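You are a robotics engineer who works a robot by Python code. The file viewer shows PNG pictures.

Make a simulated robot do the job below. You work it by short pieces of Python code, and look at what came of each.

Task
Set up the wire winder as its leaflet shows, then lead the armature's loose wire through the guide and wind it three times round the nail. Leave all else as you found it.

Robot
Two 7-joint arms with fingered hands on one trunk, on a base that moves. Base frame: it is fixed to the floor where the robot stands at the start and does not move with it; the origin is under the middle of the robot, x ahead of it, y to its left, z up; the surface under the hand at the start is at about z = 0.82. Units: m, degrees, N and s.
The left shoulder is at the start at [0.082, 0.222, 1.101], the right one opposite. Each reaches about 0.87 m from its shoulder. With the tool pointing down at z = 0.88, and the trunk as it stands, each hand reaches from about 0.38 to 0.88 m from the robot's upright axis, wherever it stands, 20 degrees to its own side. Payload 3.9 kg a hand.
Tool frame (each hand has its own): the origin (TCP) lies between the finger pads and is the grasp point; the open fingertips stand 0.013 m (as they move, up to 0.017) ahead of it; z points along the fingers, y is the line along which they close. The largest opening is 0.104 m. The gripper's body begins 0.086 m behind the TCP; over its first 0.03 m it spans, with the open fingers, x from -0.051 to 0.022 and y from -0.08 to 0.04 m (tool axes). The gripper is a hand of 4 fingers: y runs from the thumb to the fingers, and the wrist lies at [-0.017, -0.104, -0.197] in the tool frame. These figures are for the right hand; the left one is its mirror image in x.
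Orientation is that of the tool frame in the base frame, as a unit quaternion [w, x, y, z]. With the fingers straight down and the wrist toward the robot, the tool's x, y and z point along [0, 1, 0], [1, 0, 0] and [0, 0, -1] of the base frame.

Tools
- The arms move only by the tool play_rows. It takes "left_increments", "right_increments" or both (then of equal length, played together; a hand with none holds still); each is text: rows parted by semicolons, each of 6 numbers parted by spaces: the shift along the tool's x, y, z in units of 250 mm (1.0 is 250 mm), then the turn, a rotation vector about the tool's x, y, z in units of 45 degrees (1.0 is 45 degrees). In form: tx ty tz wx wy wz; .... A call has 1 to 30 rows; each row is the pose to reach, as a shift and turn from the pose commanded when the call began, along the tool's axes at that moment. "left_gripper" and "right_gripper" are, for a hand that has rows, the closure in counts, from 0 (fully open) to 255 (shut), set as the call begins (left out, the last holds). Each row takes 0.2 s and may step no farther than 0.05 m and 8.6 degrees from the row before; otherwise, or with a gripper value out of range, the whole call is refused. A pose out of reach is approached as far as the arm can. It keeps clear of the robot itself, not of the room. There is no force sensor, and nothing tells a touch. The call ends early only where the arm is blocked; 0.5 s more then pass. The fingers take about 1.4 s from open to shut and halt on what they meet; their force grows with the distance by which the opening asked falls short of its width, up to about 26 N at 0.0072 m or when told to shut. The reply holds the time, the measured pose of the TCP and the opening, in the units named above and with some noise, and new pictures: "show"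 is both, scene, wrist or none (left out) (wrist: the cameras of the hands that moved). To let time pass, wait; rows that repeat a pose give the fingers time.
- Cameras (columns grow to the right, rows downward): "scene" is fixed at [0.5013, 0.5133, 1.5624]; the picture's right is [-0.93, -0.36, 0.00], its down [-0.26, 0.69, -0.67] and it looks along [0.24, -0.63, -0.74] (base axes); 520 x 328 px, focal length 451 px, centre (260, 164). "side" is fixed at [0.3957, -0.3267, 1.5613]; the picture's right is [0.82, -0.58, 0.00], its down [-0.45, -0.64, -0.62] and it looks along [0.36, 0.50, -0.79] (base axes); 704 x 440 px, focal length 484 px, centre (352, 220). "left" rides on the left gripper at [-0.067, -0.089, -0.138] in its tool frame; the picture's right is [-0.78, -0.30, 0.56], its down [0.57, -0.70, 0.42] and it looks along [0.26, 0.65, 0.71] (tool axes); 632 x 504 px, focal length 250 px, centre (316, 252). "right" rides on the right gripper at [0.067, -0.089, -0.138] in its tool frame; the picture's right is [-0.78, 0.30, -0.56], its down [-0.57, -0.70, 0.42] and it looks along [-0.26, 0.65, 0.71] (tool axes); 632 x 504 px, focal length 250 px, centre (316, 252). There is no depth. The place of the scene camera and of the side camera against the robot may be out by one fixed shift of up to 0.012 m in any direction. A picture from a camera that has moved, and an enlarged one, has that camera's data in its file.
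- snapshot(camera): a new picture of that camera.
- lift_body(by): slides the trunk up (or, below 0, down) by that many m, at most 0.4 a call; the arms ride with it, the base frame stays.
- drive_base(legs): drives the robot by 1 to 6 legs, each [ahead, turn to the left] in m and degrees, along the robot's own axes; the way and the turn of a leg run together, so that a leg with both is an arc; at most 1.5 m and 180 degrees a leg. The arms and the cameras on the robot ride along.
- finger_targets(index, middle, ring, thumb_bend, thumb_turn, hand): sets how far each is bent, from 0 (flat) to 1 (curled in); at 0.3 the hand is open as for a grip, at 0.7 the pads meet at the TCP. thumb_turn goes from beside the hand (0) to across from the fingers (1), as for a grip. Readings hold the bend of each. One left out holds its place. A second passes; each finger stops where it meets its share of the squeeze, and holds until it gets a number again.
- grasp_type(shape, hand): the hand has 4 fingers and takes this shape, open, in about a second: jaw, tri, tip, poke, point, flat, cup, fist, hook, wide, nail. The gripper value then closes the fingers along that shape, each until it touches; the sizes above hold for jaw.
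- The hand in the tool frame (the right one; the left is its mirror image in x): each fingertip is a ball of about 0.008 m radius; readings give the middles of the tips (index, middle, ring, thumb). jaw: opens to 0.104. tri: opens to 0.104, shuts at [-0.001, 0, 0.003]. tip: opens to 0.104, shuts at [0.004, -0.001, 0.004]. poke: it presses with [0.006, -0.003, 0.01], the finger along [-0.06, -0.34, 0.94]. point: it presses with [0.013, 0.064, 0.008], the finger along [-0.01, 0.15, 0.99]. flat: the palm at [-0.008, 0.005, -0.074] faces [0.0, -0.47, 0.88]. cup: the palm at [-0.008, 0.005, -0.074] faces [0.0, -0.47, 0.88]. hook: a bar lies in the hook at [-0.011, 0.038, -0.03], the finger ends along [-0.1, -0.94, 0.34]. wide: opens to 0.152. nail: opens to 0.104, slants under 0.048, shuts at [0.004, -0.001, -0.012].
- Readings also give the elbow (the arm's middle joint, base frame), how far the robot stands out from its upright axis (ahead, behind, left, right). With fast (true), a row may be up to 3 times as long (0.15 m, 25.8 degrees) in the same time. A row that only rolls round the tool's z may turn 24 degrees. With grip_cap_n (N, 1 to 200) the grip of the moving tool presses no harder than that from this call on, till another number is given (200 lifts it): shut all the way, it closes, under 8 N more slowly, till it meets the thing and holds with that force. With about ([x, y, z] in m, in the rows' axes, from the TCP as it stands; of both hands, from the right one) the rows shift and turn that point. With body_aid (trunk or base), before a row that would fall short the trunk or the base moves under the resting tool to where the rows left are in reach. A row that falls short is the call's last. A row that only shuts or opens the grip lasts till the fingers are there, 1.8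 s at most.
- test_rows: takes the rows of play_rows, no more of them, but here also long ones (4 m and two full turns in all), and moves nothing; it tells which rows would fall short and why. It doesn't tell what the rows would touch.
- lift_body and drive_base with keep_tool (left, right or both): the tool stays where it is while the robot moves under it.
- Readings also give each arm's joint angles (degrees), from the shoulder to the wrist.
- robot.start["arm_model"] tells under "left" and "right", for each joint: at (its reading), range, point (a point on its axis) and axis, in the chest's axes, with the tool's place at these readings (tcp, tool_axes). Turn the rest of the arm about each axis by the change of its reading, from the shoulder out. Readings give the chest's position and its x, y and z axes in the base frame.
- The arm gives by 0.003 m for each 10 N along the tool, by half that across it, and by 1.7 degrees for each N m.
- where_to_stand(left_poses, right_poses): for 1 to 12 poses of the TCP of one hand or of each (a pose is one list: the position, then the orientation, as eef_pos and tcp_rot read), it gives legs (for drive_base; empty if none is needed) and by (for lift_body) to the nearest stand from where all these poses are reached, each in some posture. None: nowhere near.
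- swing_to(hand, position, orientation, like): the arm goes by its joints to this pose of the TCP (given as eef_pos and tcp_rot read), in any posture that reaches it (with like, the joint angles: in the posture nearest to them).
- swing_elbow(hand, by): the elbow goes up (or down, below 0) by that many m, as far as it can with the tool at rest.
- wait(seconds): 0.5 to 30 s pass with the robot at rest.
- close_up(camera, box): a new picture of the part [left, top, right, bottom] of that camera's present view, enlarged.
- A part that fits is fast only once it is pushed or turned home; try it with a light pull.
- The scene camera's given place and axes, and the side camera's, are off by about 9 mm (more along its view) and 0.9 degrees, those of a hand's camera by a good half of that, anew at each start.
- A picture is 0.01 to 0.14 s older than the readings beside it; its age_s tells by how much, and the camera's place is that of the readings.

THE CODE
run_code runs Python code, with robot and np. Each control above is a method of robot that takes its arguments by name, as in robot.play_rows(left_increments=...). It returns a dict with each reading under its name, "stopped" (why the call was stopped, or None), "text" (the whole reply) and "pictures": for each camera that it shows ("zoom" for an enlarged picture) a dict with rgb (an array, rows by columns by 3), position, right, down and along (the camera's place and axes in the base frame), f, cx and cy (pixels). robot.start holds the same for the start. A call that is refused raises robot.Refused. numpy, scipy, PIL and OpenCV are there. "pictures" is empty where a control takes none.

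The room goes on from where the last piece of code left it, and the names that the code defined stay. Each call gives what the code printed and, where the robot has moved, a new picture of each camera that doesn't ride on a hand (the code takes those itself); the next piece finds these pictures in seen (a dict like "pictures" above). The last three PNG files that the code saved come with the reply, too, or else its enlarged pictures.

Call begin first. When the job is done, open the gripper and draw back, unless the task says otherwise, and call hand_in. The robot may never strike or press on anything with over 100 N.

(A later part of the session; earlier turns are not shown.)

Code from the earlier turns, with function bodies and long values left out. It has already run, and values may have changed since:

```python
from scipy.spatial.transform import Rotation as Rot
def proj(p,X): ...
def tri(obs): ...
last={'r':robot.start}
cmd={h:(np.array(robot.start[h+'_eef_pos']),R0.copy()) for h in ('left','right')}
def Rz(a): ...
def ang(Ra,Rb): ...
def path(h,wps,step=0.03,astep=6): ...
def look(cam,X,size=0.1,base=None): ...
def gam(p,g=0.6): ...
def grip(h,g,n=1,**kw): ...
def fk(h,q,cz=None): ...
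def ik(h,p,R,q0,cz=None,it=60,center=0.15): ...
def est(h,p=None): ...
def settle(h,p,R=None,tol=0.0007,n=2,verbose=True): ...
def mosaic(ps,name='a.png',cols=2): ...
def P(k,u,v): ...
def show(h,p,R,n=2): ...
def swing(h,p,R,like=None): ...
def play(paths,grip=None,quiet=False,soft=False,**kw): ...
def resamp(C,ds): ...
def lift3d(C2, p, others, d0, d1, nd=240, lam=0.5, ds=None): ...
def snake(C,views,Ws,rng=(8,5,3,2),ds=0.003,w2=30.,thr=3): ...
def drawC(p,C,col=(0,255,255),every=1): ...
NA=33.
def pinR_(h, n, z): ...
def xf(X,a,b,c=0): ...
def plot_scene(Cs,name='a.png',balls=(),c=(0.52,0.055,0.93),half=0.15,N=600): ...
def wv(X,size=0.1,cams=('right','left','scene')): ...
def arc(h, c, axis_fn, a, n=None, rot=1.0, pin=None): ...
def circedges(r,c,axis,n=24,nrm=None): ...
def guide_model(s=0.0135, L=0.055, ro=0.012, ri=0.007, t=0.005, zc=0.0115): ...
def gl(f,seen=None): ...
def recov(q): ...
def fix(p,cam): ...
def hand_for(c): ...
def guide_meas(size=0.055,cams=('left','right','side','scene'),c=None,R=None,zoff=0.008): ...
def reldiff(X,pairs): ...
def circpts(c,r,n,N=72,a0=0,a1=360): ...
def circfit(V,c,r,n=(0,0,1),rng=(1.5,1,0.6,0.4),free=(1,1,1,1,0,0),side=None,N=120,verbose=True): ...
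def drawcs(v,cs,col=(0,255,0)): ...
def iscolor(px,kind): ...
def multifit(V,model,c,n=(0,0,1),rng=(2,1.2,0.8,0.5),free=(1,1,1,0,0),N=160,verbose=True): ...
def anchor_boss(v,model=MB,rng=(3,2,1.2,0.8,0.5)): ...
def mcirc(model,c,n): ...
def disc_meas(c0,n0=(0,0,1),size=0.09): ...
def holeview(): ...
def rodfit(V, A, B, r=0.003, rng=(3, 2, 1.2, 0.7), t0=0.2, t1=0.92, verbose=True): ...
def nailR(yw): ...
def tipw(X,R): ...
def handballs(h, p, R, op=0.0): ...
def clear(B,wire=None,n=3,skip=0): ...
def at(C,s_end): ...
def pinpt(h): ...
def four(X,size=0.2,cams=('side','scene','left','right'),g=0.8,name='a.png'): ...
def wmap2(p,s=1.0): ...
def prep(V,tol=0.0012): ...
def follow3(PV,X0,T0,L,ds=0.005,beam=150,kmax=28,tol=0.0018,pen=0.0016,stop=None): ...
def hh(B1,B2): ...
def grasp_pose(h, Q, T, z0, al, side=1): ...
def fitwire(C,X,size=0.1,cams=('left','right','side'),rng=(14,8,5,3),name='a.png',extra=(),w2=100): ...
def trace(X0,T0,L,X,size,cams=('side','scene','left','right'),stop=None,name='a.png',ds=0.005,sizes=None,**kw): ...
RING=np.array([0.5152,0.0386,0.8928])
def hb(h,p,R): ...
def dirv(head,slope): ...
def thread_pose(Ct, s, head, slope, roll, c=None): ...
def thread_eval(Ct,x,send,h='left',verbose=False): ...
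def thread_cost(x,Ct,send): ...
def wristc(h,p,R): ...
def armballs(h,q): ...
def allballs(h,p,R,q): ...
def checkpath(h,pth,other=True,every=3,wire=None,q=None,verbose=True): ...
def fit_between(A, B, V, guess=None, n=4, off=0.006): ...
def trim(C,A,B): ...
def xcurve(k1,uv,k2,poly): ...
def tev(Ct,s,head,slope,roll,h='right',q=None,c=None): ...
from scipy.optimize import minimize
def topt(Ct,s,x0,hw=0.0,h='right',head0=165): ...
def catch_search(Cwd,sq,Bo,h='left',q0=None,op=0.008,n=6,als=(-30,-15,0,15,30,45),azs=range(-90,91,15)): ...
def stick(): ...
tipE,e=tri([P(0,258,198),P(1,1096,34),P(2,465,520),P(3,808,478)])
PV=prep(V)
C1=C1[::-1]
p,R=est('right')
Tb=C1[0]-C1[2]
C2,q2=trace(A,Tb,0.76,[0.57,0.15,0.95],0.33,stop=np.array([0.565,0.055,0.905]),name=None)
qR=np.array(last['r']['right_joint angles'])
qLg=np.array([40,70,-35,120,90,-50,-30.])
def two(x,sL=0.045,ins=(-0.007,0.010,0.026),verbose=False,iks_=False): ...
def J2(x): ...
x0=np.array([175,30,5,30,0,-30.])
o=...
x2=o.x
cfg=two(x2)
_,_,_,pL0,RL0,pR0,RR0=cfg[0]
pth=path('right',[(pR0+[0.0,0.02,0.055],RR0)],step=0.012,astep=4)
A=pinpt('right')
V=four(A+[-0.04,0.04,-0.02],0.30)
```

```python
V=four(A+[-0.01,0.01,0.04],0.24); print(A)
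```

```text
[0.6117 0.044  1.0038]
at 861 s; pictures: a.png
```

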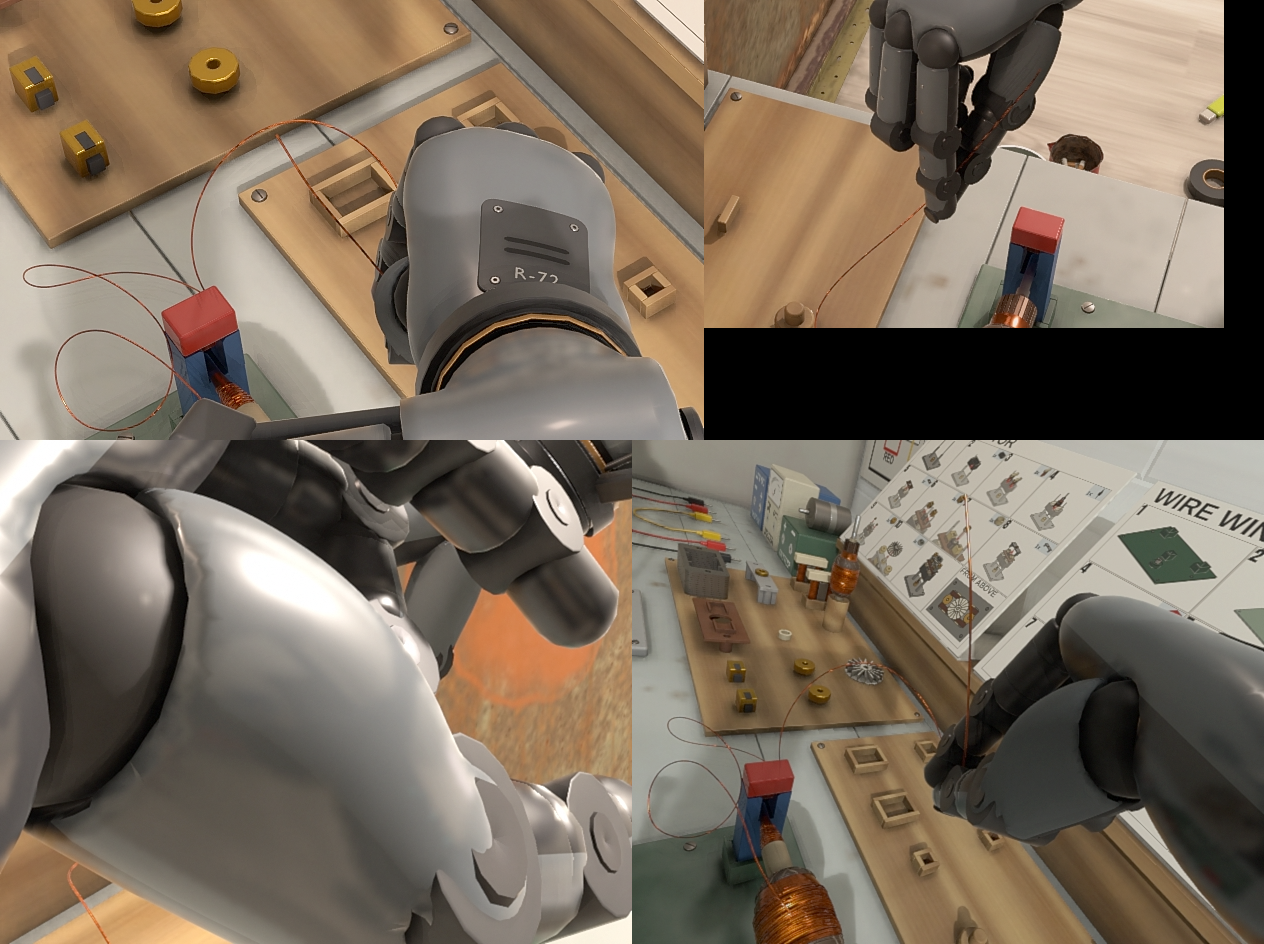

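```python
tipE,e=tri([P(0,278,138),P(3,966,493)]); print(tipE,e,np.linalg.norm(tipE-A), proj(V[1],tipE)+[704,0])
V=[look(k,[0.60,0.12,0.95],0.34) for k in ('side','scene','left','right')]; PV=prep(V)
C2,q2=follow3(PV,A,[0.5,0.6,-0.6],0.76,stop=np.array([0.565,0.055,0.905]))
print(np.round(C2[::6],3),np.round(q2[::6],1))
mosaic([drawC(gam(v,0.8),C2) for v in V],'a.png',2)
plot_scene([C2,np.array([A,tipE])],'b.png',c=(0.57,0.12,0.98),half=0.19,N=420)
```

```text
[0.5737 0.0461 1.1087] [0.0006, 0.0006] 0.11160571641470117 [1042.9728   66.624 ]
[[0.612 0.044 1.004]
 [0.631 0.066 0.997]
 [0.644 0.091 0.99 ]
 [0.649 0.12  0.989]
 [0.634 0.142 0.998]
 [0.606 0.149 0.995]
 [0.584 0.148 0.975]
 [0.578 0.147 0.945]
 [0.583 0.154 0.917]
 [0.586 0.175 0.895]
 [0.588 0.197 0.876]
 [0.572 0.221 0.869]
 [0.544 0.228 0.874]
 [0.53  0.22  0.897]
 [0.537 0.202 0.918]
 [0.553 0.177 0.92 ]
 [0.561 0.151 0.91 ]
 [0.55  0.135 0.889]
 [0.527 0.143 0.874]
 [0.516 0.165 0.887]
 [0.527 0.166 0.914]
 [0.547 0.146 0.918]
 [0.555 0.117 0.915]
 [0.557 0.088 0.919]
 [0.575 0.069 0.917]
 [0.582 0.083 0.895]] [0.2 1.9 2.  2.8 2.9 2.9 2.9 2.7 2.2 3.1 2.7 1.7 2.1 2.2 3.1 3.3 2.5 2.8 3.1 2.9 3.  3.3 3.2 2.1 2.5 2.6]
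at 861 s; pictures: a.png, b.png
```

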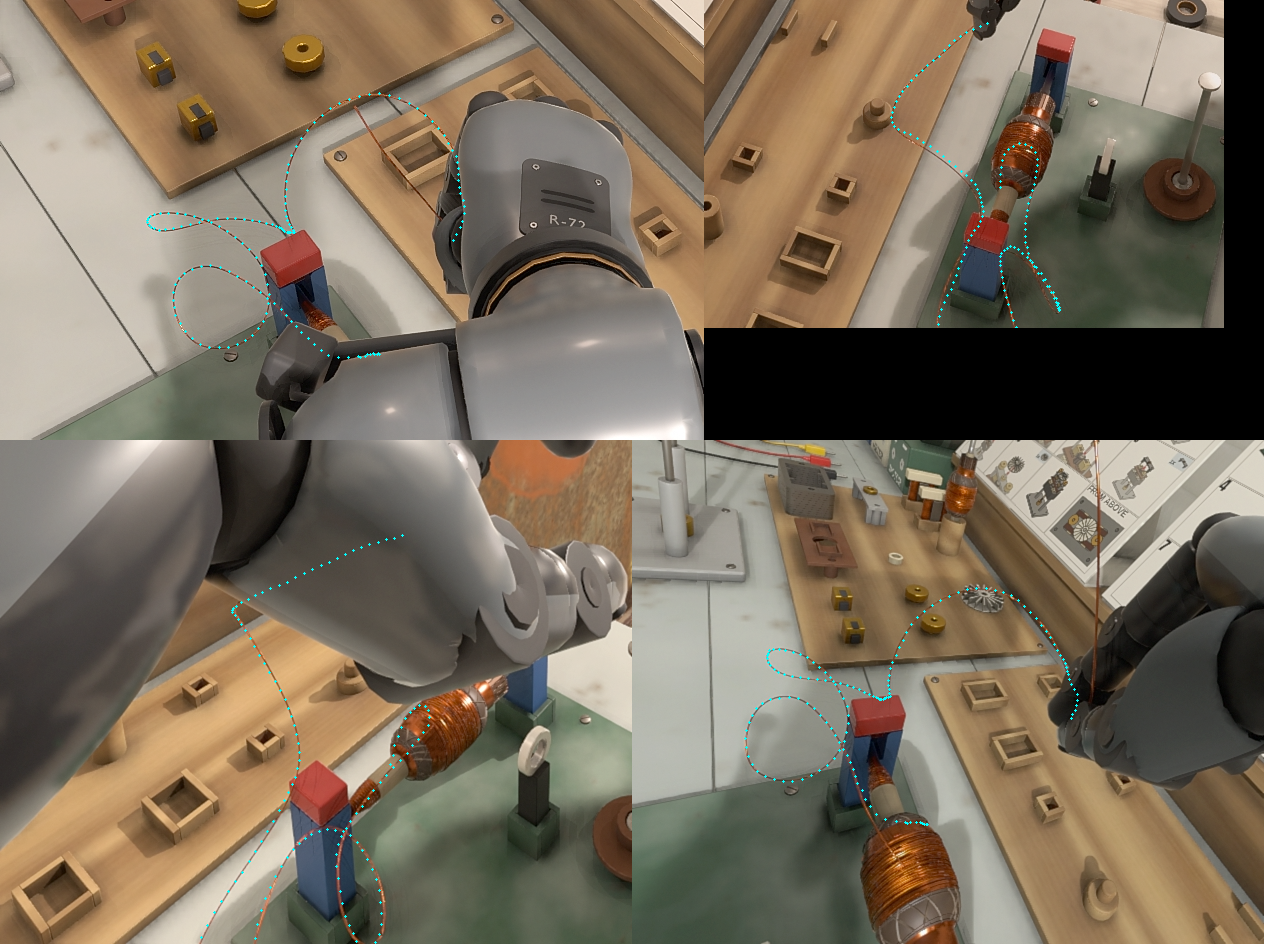

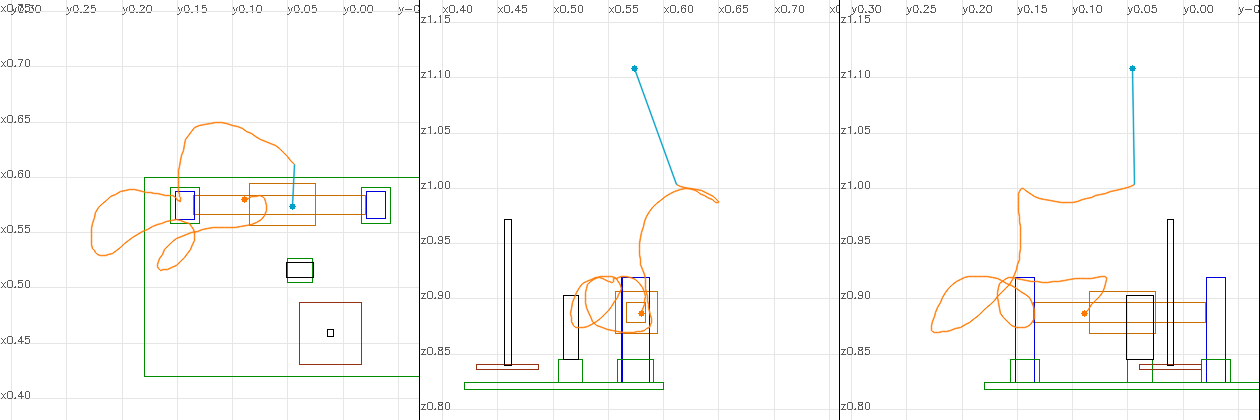

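```python
pR,RR=est('right'); qR=np.array(last['r']['right_joint angles']); Bo=allballs('right',pR,RR,qR)
T0=(tipE-A)/np.linalg.norm(tipE-A); print(T0)
nR=RR@Rz(-NA)@np.array([0,1,0.]); print('right normal',nR, RR[:,2])
qL=np.array(last['r']['left_joint angles'])
for sq in (0.025,0.045):
  Q=tipE-T0*sq
  for hd in (-90,-70,-50,-30,-10):
    for el in (0,20,35):
        z=dirv(hd,el); al=np.degrees(np.arcsin(z@T0)); p,R=grasp_pose('left',Q,T0,z,al,1)
        B=handballs('left',p,R,0.01); S=show('left',p,R,1)
        print(sq,hd,el,round(al),'hh',round(hh(B,Bo)*1e3),S)
```

```text
[-0.3402  0.0184  0.9402]
right normal [0.1463 0.8739 0.4636] [ 0.023   0.4655 -0.8847]
0.025 -90 0 -1 hh 5 [([27, 45, -13, 103, -85, 40, -117], 41)]
0.025 -90 20 -20 hh 6 [([38, 54, -16, 103, -94, 52, -110], 40)]
0.025 -90 35 -34 hh 5 [([47, 57, -21, 102, -99, 61, -111], 41)]
0.025 -70 0 -8 hh 10 [([26, 52, -13, 119, -129, 38, -65], 24)]
0.025 -70 20 -27 hh 10 [([41, 62, -19, 118, -122, 54, -69], 26)]
0.025 -70 35 -40 hh 10 [([53, 63, -26, 114, -118, 66, -77], 29)]
0.025 -50 0 -13 hh 15 [([20, 21, -30, 132, -9, -67, 139], 11)]
0.025 -50 20 -33 hh 16 [([58, 64, -34, 125, -139, 75, -33], 18)]
0.025 -50 35 -47 hh 15 [([70, 64, -41, 119, -129, 83, -45], 25)]
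0.025 -30 0 -18 hh 15 [([23, 5, -36, 124, -35, -83, 148], 19)]
0.025 -30 20 -37 hh 14 [([85, 60, -59, 121, -137, 95, -2], 20)]
0.025 -30 35 -52 hh 14 [([94, 58, -65, 112, -123, 97, -15], 17)]
0.025 -10 0 -20 hh 9 [([30, -2, -26, 127, 135, 100, -36], 14)]
0.025 -10 20 -40 hh 8 [([119, 51, -101, 126, 66, -96, -131], 17)]
0.025 -10 35 -55 hh 7 [([123, 50, -99, 119, 83, -94, -146], 20)]
0.045 -90 0 -1 hh -6 [([26, 43, -14, 101, -84, 39, -121], 43)]
0.045 -90 20 -20 hh -5 [([36, 52, -17, 102, -95, 51, -113], 42)]
0.045 -90 35 -34 hh -5 [([46, 56, -22, 101, -100, 60, -113], 42)]
0.045 -70 0 -8 hh 1 [([24, 49, -13, 117, -129, 36, -68], 26)]
0.045 -70 20 -27 hh 1 [([39, 60, -20, 117, -124, 53, -70], 27)]
0.045 -70 35 -40 hh 1 [([51, 62, -27, 114, -120, 64, -78], 30)]
0.045 -50 0 -13 hh 5 [([18, 20, -30, 130, -11, -63, 138], 13)]
0.045 -50 20 -33 hh 6 [([55, 63, -35, 125, -142, 73, -33], 19)]
0.045 -50 35 -47 hh 6 [([67, 63, -42, 119, -132, 81, -45], 25)]
0.045 -30 0 -18 hh 11 [([20, 4, -36, 122, -37, -79, 149], 21)]
0.045 -30 20 -37 hh 12 [([83, 59, -60, 120, -139, 94, -1], 21)]
0.045 -30 35 -52 hh 12 [([91, 57, -64, 112, -126, 97, -14], 18)]
0.045 -10 0 -20 hh 7 [([29, 0, -27, 126, 136, 99, -33], 16)]
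0.045 -10 20 -40 hh 6 [([116, 49, -101, 125, 63, -95, -130], 18)]
0.045 -10 35 -55 hh 5 [([121, 49, -99, 119, 80, -94, -145], 21)]
at 861 s; pictures: none, as the robot has not moved
```

```python
Lc=np.linalg.norm(tipE-A)-0.022
def sw(u):
    el=70.1-u*120; hd=177-u*8; T=dirv(hd,-el); z=dirv(-68-u*7,15+u*30); al=np.degrees(np.arcsin(z@T))
    return grasp_pose('left',A+T*Lc,T,z,al,1)
q=np.array([38,58,-19,118,58,-50,110.])
for u in np.linspace(0,1,7):
    p,R=sw(u); q,e,m=ik('left',p,R,q,it=60); B=np.vstack([armballs('left',q),hb('left',p,R)])
    print(round(u,2),np.round(p,3),np.round(q).astype(int),round(e,3),round(m),round(hh(B,Bo)*1e3),clear(B,C2,3))
p,R=sw(0); pre=p-R[:,2]*0.05+[-0.01,0,0]
print(qL, cmd['left'][0], ang(R,cmd['left'][1]))
checkpath('left',path('left',[(pre,R)]),every=1)
```

```text
0.0 [0.58  0.049 1.085] [ 30  45 -24 134  29 -63 126] 0.0 10 15 [('trunk', 59.7), ('wire', 70.5), ('lever', 123.5)]
0.17 [0.555 0.053 1.071] [ 21  52 -26 137  20 -45 112] 0.0 7 37 [('wire', 72.6), ('trunk', 73.7), ('head', 112.0)]
0.33 [0.536 0.056 1.048] [ 17  64 -30 132   4 -17 107] 0.0 12 49 [('wire', 74.5), ('head', 85.9), ('trunk', 89.0)]
0.5 [0.527 0.059 1.02 ] [ 16  65 -31 122 -14   8 102] 0.0 22 60 [('head', 65.8), ('wire', 68.3), ('nail', 74.9)]
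0.67 [0.527 0.06  0.991] [ 20  62 -33 111 -23  28  94] 0.0 33 53 [('tray2', 40.1), ('wire', 40.4), ('head', 55.9)]
0.83 [0.538 0.059 0.962] [ 28  59 -37 100 -28  42  86] 0.0 44 37 [('tray2', 4.6), ('wire', 20.7), ('ring', 43.9)]
1.0 [0.558 0.056 0.939] [ 39  56 -44  87 -32  55  78] 0.0 57 20 [('tray2', -14.6), ('wire', 5.3), ('arm', 17.9)]
[ 41.3 136.5 -50.9 130.5  31.7  58.5 111. ] [0.3922 0.1976 1.1671] 73.087060573247
left margin -1 other arm 72 [('A_rods', 119.6), ('postL', 141.6), ('head', 150.8), ('nail', 159.6)] q [67, 99, -71, 141, 22, -27, 172]
at 861 s; pictures: none, as the robot has not moved
```

```python
def closest(B1,B2):
    D=np.linalg.norm(B1[:,None,:3]-B2[None,:,:3],axis=2)-B1[:,None,3]-B2[None,:,3]; i,j=np.unravel_index(D.argmin(),D.shape); return round(D[i,j]*1e3),np.round(B1[i],3),np.round(B2[j],3)
def sw(u):
    el=70.1-u*120; hd=177-u*8; T=dirv(hd,-el); z=dirv(-82+u*17,15+u*42); al=np.degrees(np.arcsin(z@T))
    return grasp_pose('left',A+T*Lc,T,z,al,1)
q=np.array([30,50,-15,110,80,-45,80.])
for u in np.linspace(0,1,7):
    p,R=sw(u); q,e,m=ik('left',p,R,q,it=60); B=np.vstack([armballs('left',q),hb('left',p,R)])
    print(round(u,2),np.round(p,3),np.round(q).astype(int),round(e,3),round(m),round(hh(B,Bo)*1e3),clear(B,C2,3))
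p,R=sw(0); print(closest(handballs('left',p,R,0.01),Bo))
print(show('left',p+[-0.05,0.12,0.04],R,4))
```

```text
0.0 [0.581 0.049 1.085] [ 31  52 -20 129  53 -51 109] 0.0 15 13 [('wire', 64.0), ('trunk', 71.2), ('rods', 113.7)]
0.17 [0.555 0.053 1.071] [ 23  57 -22 134  42 -38  95] 0.0 10 35 [('wire', 70.6), ('trunk', 79.8), ('head', 115.1)]
0.33 [0.537 0.056 1.048] [ 21  68 -29 133  31 -15  84] 0.0 11 49 [('wire', 76.0), ('head', 87.6), ('trunk', 92.5)]
0.5 [0.527 0.058 1.021] [ 27  77 -41 126  16   6  79] 0.0 18 58 [('head', 66.4), ('wire', 73.4), ('nail', 75.5)]
0.67 [0.527 0.06  0.991] [ 37  78 -52 118   0  20  78] 0.0 26 50 [('head', 55.3), ('tray2', 61.7), ('wire', 62.4)]
0.83 [0.538 0.059 0.963] [ 48  76 -61 108 -12  30  79] 0.0 36 34 [('wire', 34.1), ('tray2', 43.7), ('ring', 44.7)]
1.0 [0.558 0.056 0.939] [ 58  71 -69  98 -23  38  82] 0.0 46 14 [('wire', 7.5), ('arm', 18.9), ('tray2', 36.1)]
(9, array([0.599, 0.047, 1.088, 0.01 ]), array([0.623, 0.035, 1.081, 0.01 ]))
[([13, 69, 8, 113, -79, 50, -111], 31), ([37, 116, -25, 133, 139, -14, 68], 11), ([9, 70, 12, 134, 86, -48, 94], 9)]
at 861 s; pictures: none, as the robot has not moved
```

```python
def jcheck(h,q1,wire=None,n=12):
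    q0=np.array(last['r'][h+'_joint angles']); o='left' if h=='right' else 'right'; Bo=allballs(o,*cmd[o],np.array(last['r'][o+'_joint angles'])); w={}; oh=9
    for u in np.linspace(0,1,n):
        q=q0*(1-u)+np.array(q1)*u; f=fk(h,q); B=np.vstack([armballs(h,q),hb(h,f[0],f[1])]); oh=min(oh,hh(B,Bo))
        for k,v in clear(B,wire,30): w[k]=min(w.get(k,999),v)
    print('other',round(oh*1e3),sorted(w.items(),key=lambda kv:kv[1])[:5])
pso=p+[-0.07,0.13,0.05]; q1,e,m=ik('left',pso,R,np.array([9,70,12,134,86,-48,94.]),it=60); print(q1,e,m)
jcheck('left',q1,np.vstack([C2,resamp(np.array([A,tipE]),0.005)]))
```

```text
[  2.9188  73.066   19.8873 136.4282  91.4423 -47.2385  93.465 ] 5.303994595801457e-16 7.571831886665564
other 137 [('trunk', 76.5), ('wire', 102.2), ('rods', 122.8), ('tray2', 180.4), ('postL', 197.8)]
at 861 s; pictures: none, as the robot has not moved
```

```python
pso=p+[-0.03,0.14,0.04]; q1,e,m=ik('left',pso,R,np.array([15,65,5,128,86,-48,94.]),it=60); print(q1,m); jcheck('left',q1)
swing('left',pso,R,like=q1)
pth=path('left',[(p-R[:,2]*0.045+[-0.004,0,0],R)],step=0.02); checkpath('left',pth); play({'left':pth},grip={'left':205})
V=four(A+T0*0.06,0.16)
```

```text
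[ 12.0209  69.607   10.6958 128.8987  89.6681 -49.1517  89.0712] 15.101325487269747
other 142 [('trunk', 76.5), ('rods', 97.8), ('tray2', 162.8), ('postL', 189.5), ('lever', 207.0)]
left pos [0.5516 0.1896 1.1247] err mm [ 0.5  0.1 -0.6] aerr 0.17 w 0.0191 t 863.5 stop None
[9.2, 108.1, 3.7, 125.4, 131.5, -20.3, 70.3]
left margin 12 other arm 57 [('A_rods', 100.4), ('postL', 140.3), ('rods', 156.7), ('tray2', 157.2)] q [38, 84, -31, 132, 66, -27, 119]
left pos [0.5722 0.094  1.0965] err mm [ 1.1  1.5 -0.4] aerr 0.17 w 0.0184 t 865.3 stop None
at 865 s; pictures: scene, side, a.png
```

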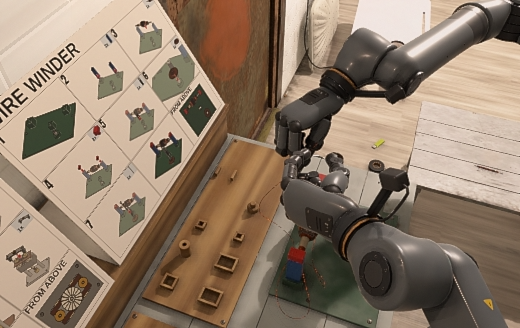

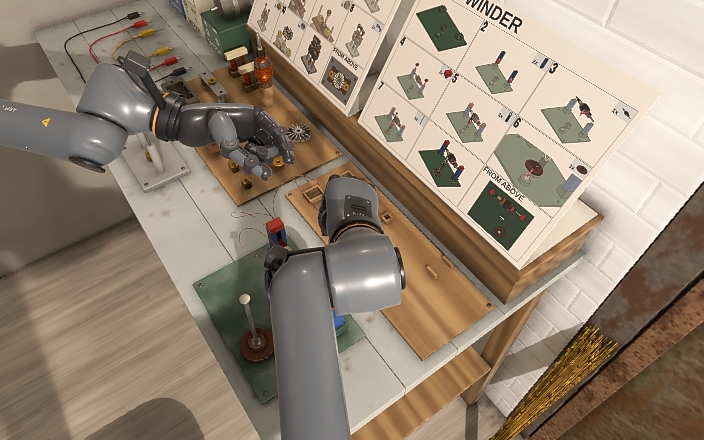

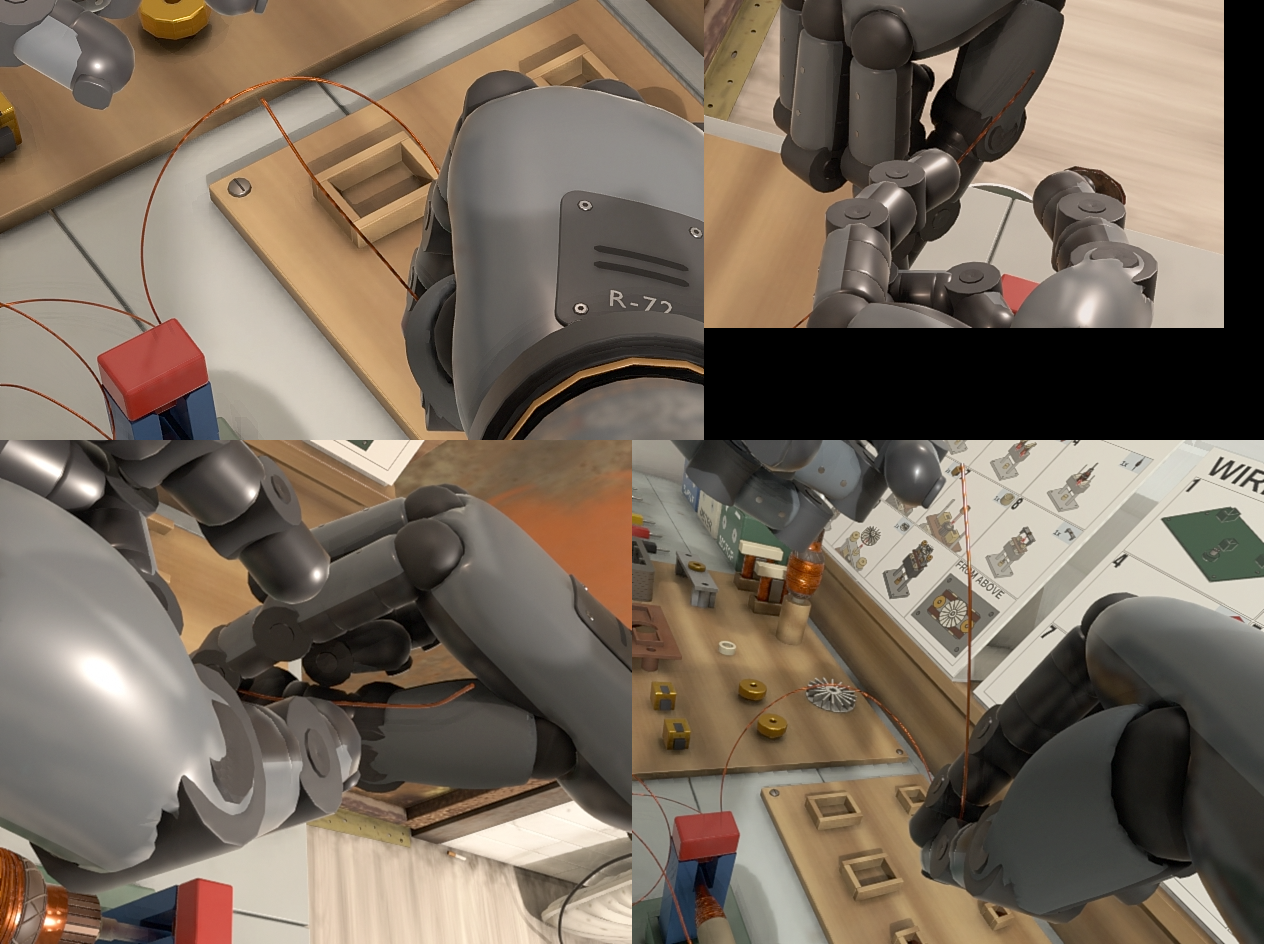

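```python
tipE,e=tri([P(0,263,100),P(1,1033,72),P(2,472,686),P(3,962,463)]); print(tipE,e)
sidep=[(263,100),(285,138),(315,182),(365,240),(415,298)]; rightp=[(962,463),(967,520),(970,620),(968,720),(963,820)]
pts=[]
for uv in [(440,703),(400,707),(340,704),(240,693)]:
    X,b=xcurve(2,uv,0,sidep); X2,b2=xcurve(2,uv,3,rightp); print(np.round(X,4),np.round(b,4),np.round(X2,4),np.round(b2,4)); pts.append((X+X2)/2)
print(A)
```

```text
[0.574  0.0474 1.109 ] [0.0005, 0.0009, 0.0009, 0.0004]
[0.577  0.0409 1.0958] [  0.     295.     152.6667] [0.577  0.0409 1.0958] [  0.     967.8797 549.3233]
[0.5819 0.0379 1.0814] [  0.     326.7794 195.6642] [0.5825 0.037  1.0805] [  0.     969.7694 631.5288]
[0.5906 0.0365 1.0599] [  0.     369.8872 245.6692] [0.5917 0.0349 1.0583] [  0.     967.9123 721.7544]
[0.6044 0.0423 1.0257] [  0.0002 415.     298.    ] [0.6091 0.0368 1.0197] [  0.0021 963.     820.    ]
[0.6117 0.044  1.0038]
at 865 s; pictures: none, as the robot has not moved
```

```python
Cs=resamp(np.array([A,(0.605,0.039,1.025),pts[2],pts[1],pts[0],tipE]),0.003)
Q,T=at(Cs,0.028); z=dirv(-82,15); al=np.degrees(np.arcsin(z@T)); pG,RG=grasp_pose('left',Q,T,z,al,1); print(Q,T,al,ang(RG,cmd['left'][1]))
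Bo=allballs('right',*est('right'),np.array(last['r']['right_joint angles'])); print(closest(handballs('left',pG,RG,0.011),Bo))
pth=path('left',[(pG-RG[:,2]*0.025,RG),(pG,RG)],step=0.012); checkpath('left',pth); play({'left':pth}); settle('left',pG)
V=four(Q,0.09)
```

```text
[0.5812 0.0381 1.0838] [-0.334   0.185   0.9242] -27.45822025253279 0.44392161548330283
(4, array([0.6  , 0.04 , 1.083, 0.01 ]), array([0.62 , 0.006, 1.089, 0.027]))
left margin 13 other arm 12 [('A_rods', 117.9), ('postL', 130.5), ('arm', 139.0), ('head', 139.6)] q [40, 69, -35, 130, 52, -37, 124]
left pos [0.5819 0.0406 1.0827] err mm [ 0.8 -1.4  1.7] aerr 0.17 w 0.0184 t 867.1 stop None
settled [0.5806 0.0414 1.0808] err [-0.5 -0.5 -0.2] cmd off [-0.6  0.8 -0.7]
at 868 s; pictures: scene, side, a.png
```

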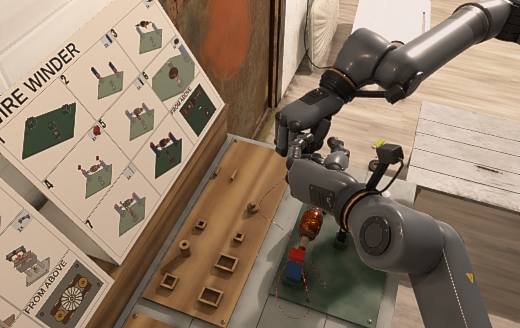

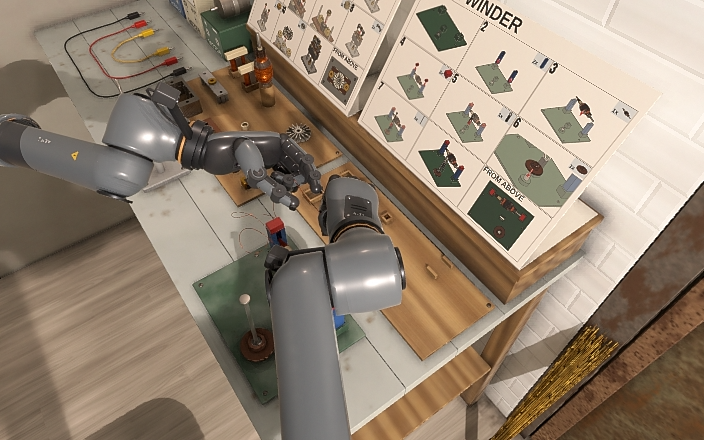

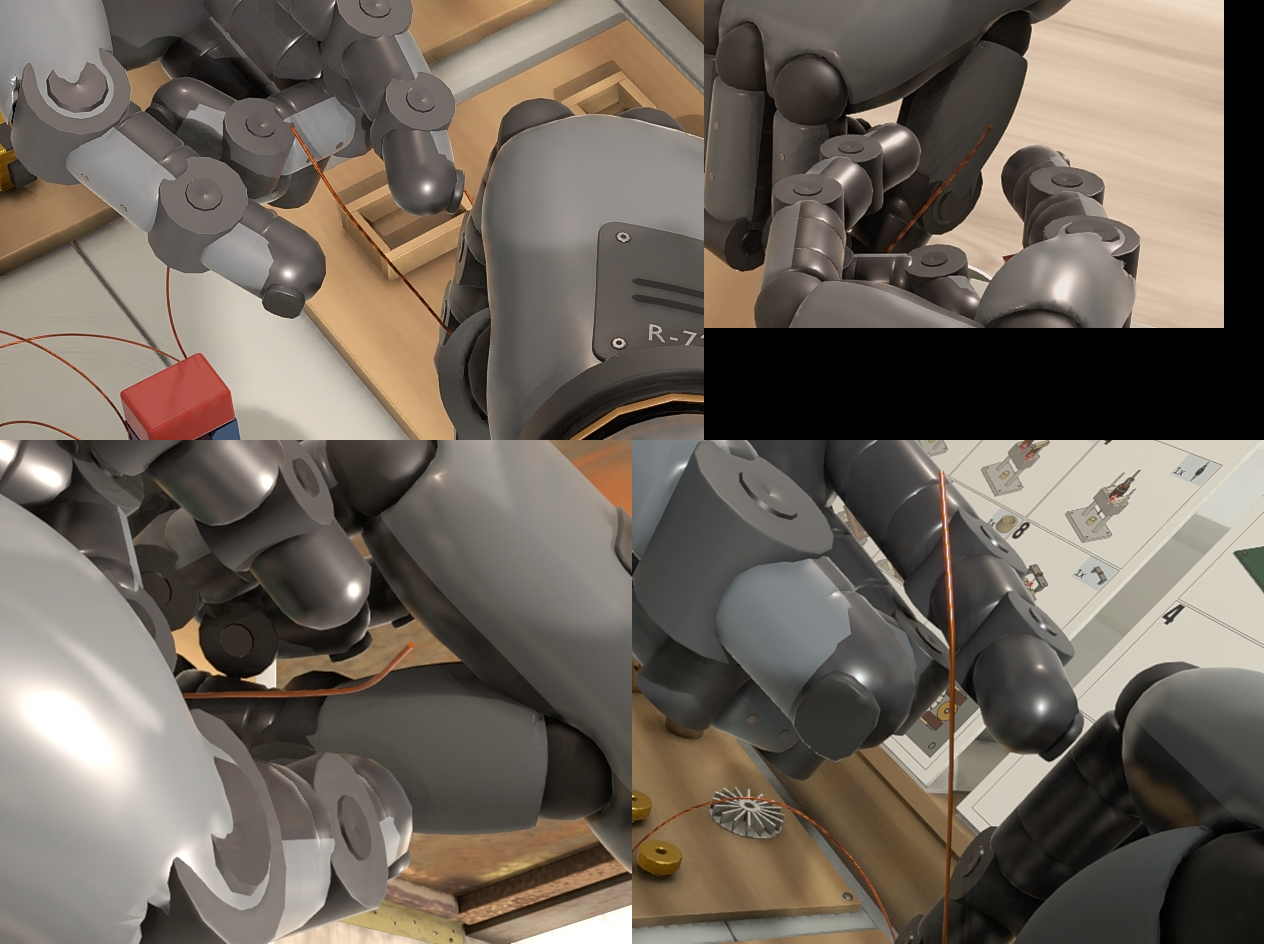

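```python
grip('left',232,grip_cap_n=5); grip('left',255,grip_cap_n=5)
A=pinpt('right'); Q=pinpt('left'); c0=Q-A; Lc=np.linalg.norm(c0); el0=np.degrees(np.arcsin(c0[2]/Lc)); hd0=np.degrees(np.arctan2(c0[1],c0[0]))%360; print(Lc,el0,hd0)
def sw(u):
    el=el0+u*(-50-el0); hd=hd0+u*(172-hd0); C=dirv(hd,-el); T=C+(at(Cs,0.028)[1]-c0/Lc)*max(0,1-2*u); T/=np.linalg.norm(T)
    z=dirv(-82+u*17,15+u*42); al=np.degrees(np.arcsin(z@T))
    return grasp_pose('left',A+C*Lc,T,z,al,1)
off=cmd['left'][0]-est('left')[0]
pth=[(sw(u)[0]+off,sw(u)[1]) for u in np.linspace(0,0.55,15)[1:]]; checkpath('left',pth); play({'left':pth})
V=four((A+pinpt('left'))/2,0.2)
```

```text
0.08604856265610765 67.88184194254335 191.6377530056816
left margin 12 other arm 17 [('head', 58.4), ('nail', 67.2), ('A_tray2', 83.1), ('ring', 87.0)] q [30, 75, -44, 123, 2, 7, 90]
left pos [0.5286 0.048  1.01  ] err mm [-0.6  0.2  0.4] aerr 0.29 w 0.0 t 873.6 stop None
at 874 s; pictures: scene, side, a.png
```

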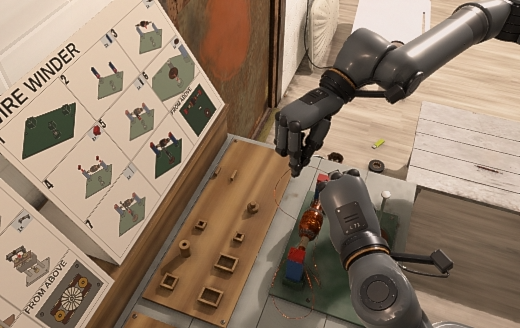

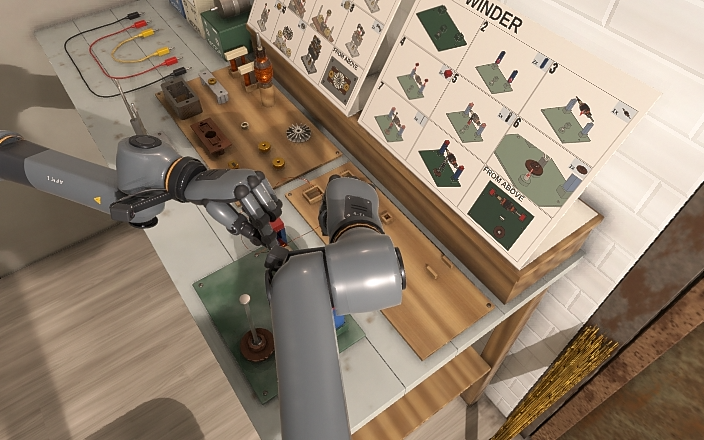

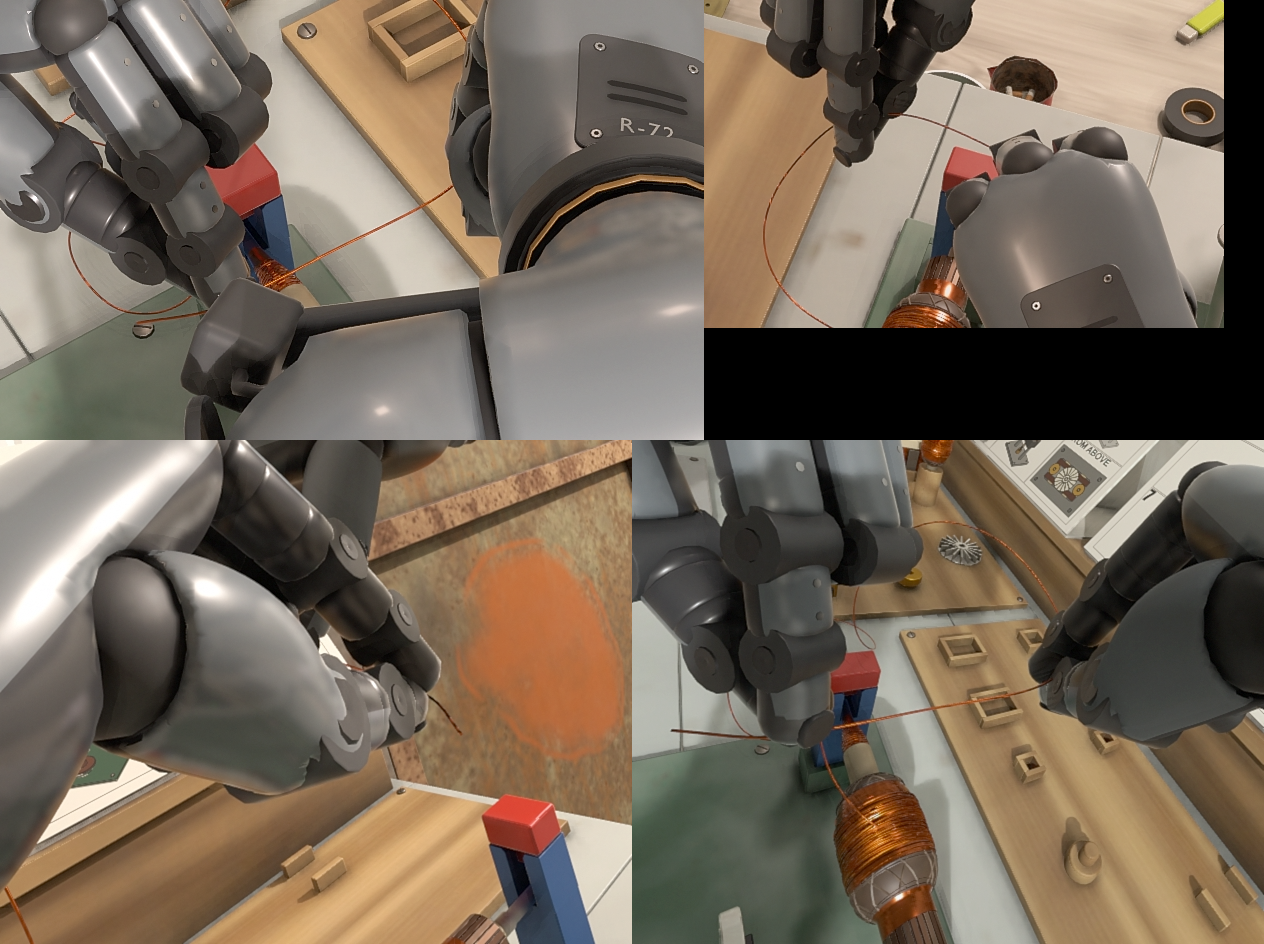

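```python
pth=[(sw(u)[0]+off,sw(u)[1]) for u in np.linspace(0.55,1.0,13)[1:]]; checkpath('left',pth); play({'left':pth})
V=four((A+pinpt('left'))/2+[0,0.03,-0.01],0.26)
```

```text
left margin 21 other arm 14 [('arm', 20.3), ('A_tray2', 38.0), ('postL', 40.5), ('ring', 40.6)] q [62, 73, -74, 100, -17, 35, 80]
left pos [0.5611 0.0536 0.941 ] err mm [ 0.8 -0.5 -0.3] aerr 0.23 w 0.0 t 876.4 stop None
at 876 s; pictures: scene, side, a.png
```

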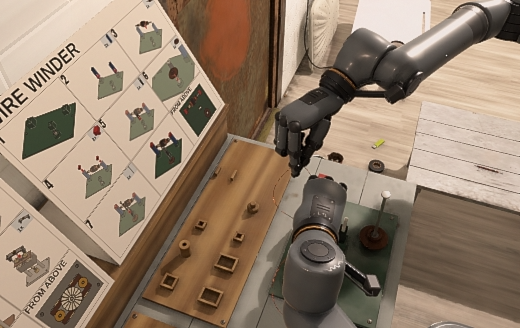

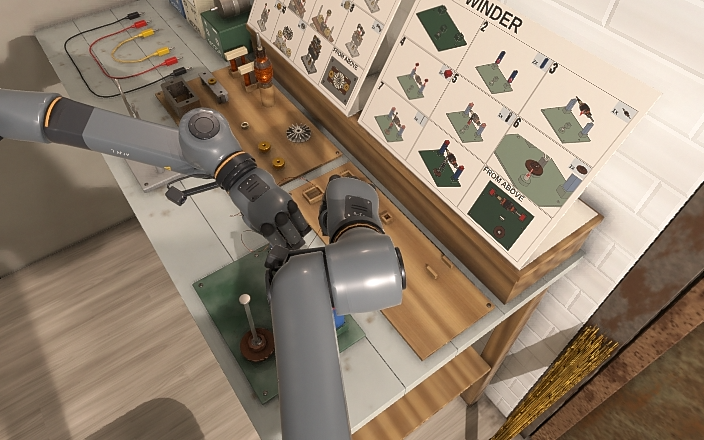

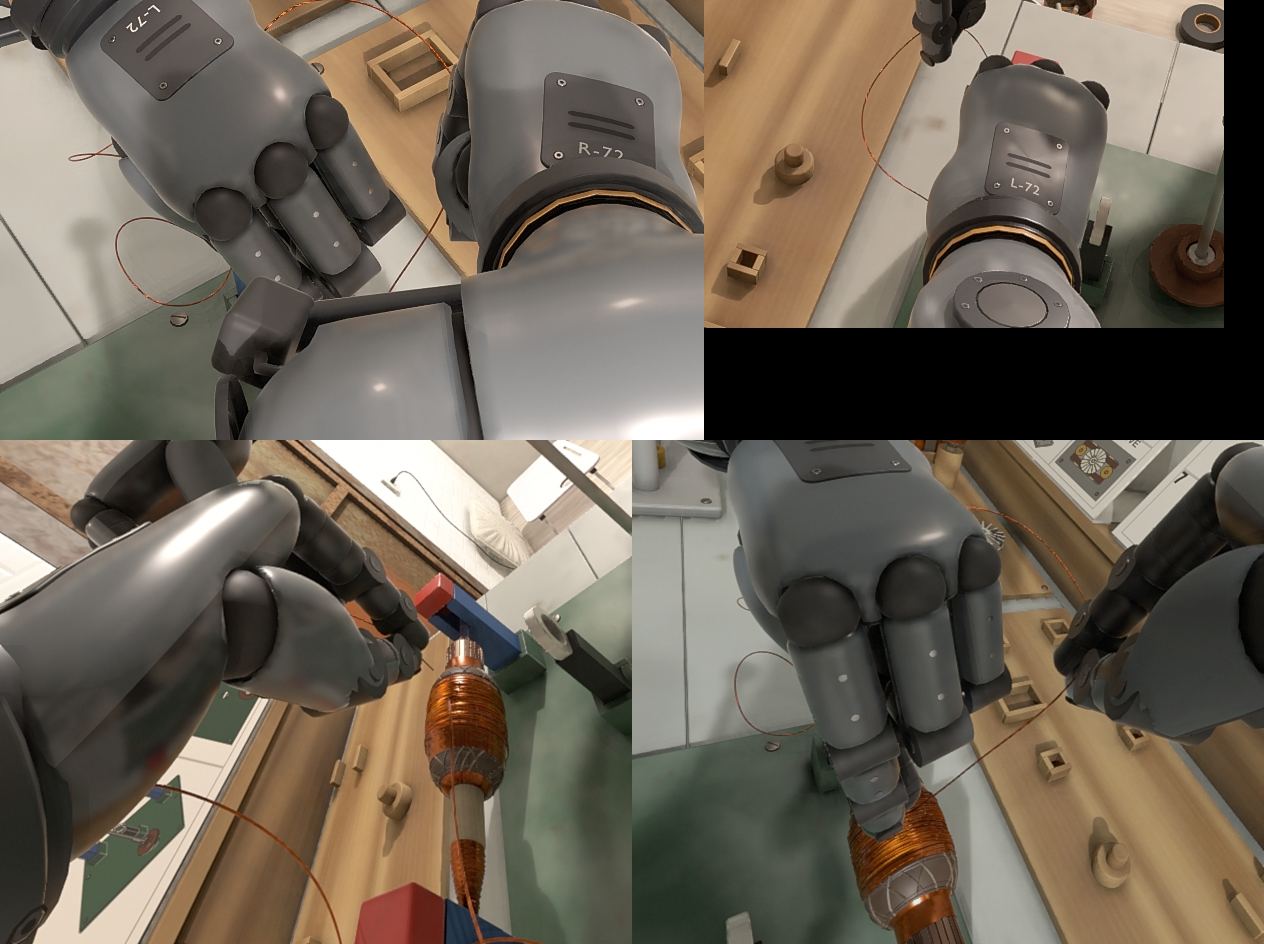

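```python
pth=[(sw(u)[0]+off,sw(u)[1]) for u in np.linspace(1.0,0.85,5)[1:]]; play({'left':pth})
grip('left',190)
Rl=cmd['left'][1]
pth=path('left',[(cmd['left'][0]-Rl[:,2]*0.05+[-0.015,0.01,0],None)],step=0.012); checkpath('left',pth); play({'left':pth})
V=four(A+[-0.05,0.01,-0.02],0.18)
```

```text
left pos [0.5439 0.0542 0.96  ] err mm [ 1.1  0.5 -0.8] aerr 0.43 w 0.0 t 877.7 stop None
left margin 29 other arm 37 [('ring', 49.4), ('A_tray2', 51.1), ('arm', 52.5), ('head', 58.8)] q [46, 87, -57, 115, -8, 31, 81]
left pos [0.515  0.0928 1.0002] err mm [-0.7 -0.2  0.7] aerr 0.43 w 0.0257 t 880.2 stop None
at 880 s; pictures: scene, side, a.png
```

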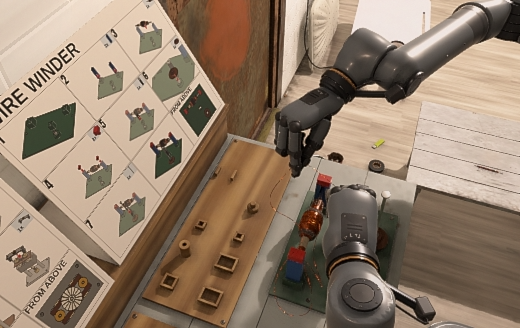

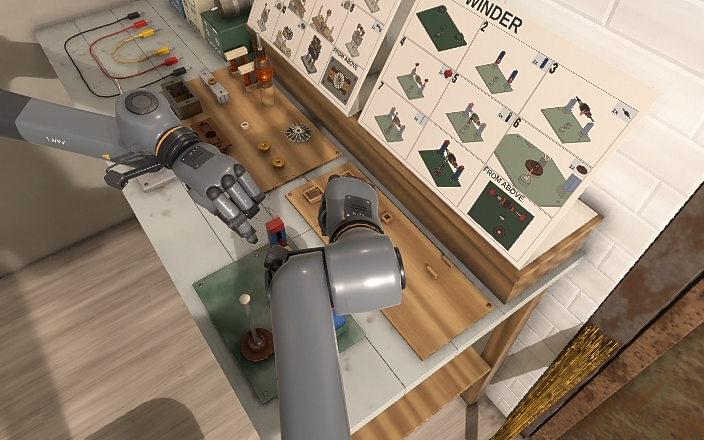

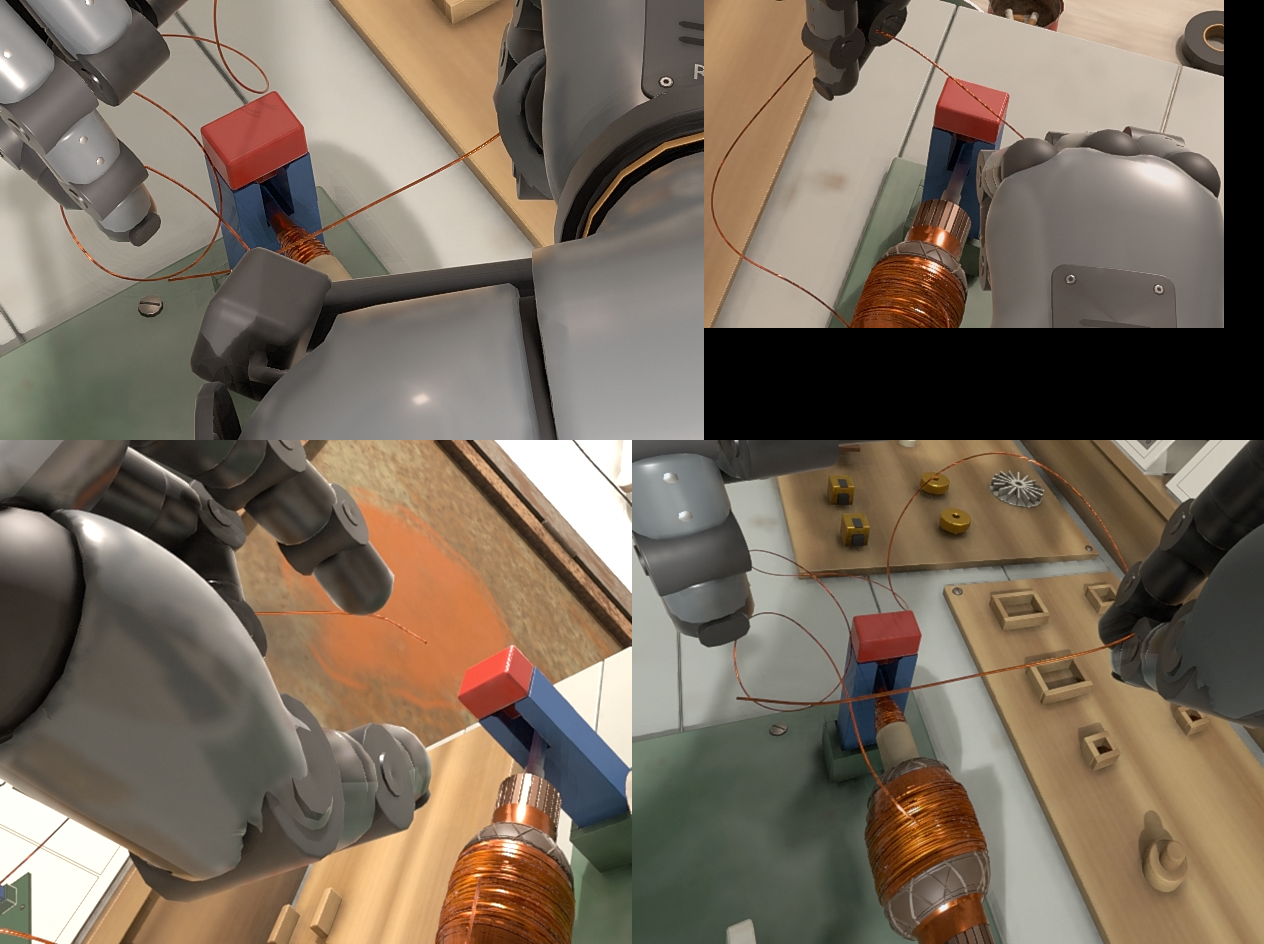

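```python
tipE,e=tri([P(0,168,279),P(2,427,643),P(3,737,698)]); print(tipE,e,np.linalg.norm(tipE-A))
sidep=[(168,279),(230,271),(310,234),(400,189),(500,133)]; rightp=[(737,698),(800,703),(850,700),(900,692),(1000,671),(1130,636)]
pts=[]
for uv in [(385,617),(330,613),(262,612)]:
    X,b=xcurve(2,uv,0,sidep); X2,b2=xcurve(2,uv,3,rightp); print(np.round(X,4),np.round(b,4),np.round(X2,4),np.round(b2,4)); pts.append(X2)
for uv in [(1022,137),(980,103),(930,63),(882,35)]:
    X,b=xcurve(1,uv,0,sidep); X2,b2=xcurve(1,uv,3,rightp); print(np.round(X,4),np.round(b,4),np.round(X2,4),np.round(b2,4)); pts.append(X2)
print(A)
```

```text
[0.5149 0.0645 0.984 ] [0.0002, 0.0007, 0.0005] 0.10161439472552379
[0.5266 0.0532 0.9912] [  0.     226.4261 271.4612] [0.526  0.0541 0.9915] [  0.     797.7895 702.8246]
[0.5449 0.0464 0.9984] [  0.     300.7769 238.2657] [0.5451 0.0462 0.9983] [  0.     897.2431 692.4411]
[0.5705 0.0386 1.0082] [  0.0001 402.7569 187.4561] [0.5701 0.039  1.0083] [   0.0001 1014.3358  667.1404]
[0.5455 0.0469 0.9977] [  0.     302.381  237.5238] [0.5455 0.0467 0.9975] [  0.     897.8697 692.3409]
[0.5622 0.0422 1.0034] [  0.     368.1955 204.9023] [0.5622 0.0423 1.0035] [  0.     975.9398 676.0526]
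[0.5821 0.0371 1.0107] [  0.0001 444.8622 163.8772] [0.582  0.0377 1.0113] [   0.0002 1059.9499  654.8596]
[0.5988 0.0348 1.0147] [  0.0036 500.     133.    ] [0.6003 0.0356 1.0162] [   0.0002 1125.1128  637.3158]
[0.6125 0.044  1.0037]
at 880 s; pictures: none, as the robot has not moved
```

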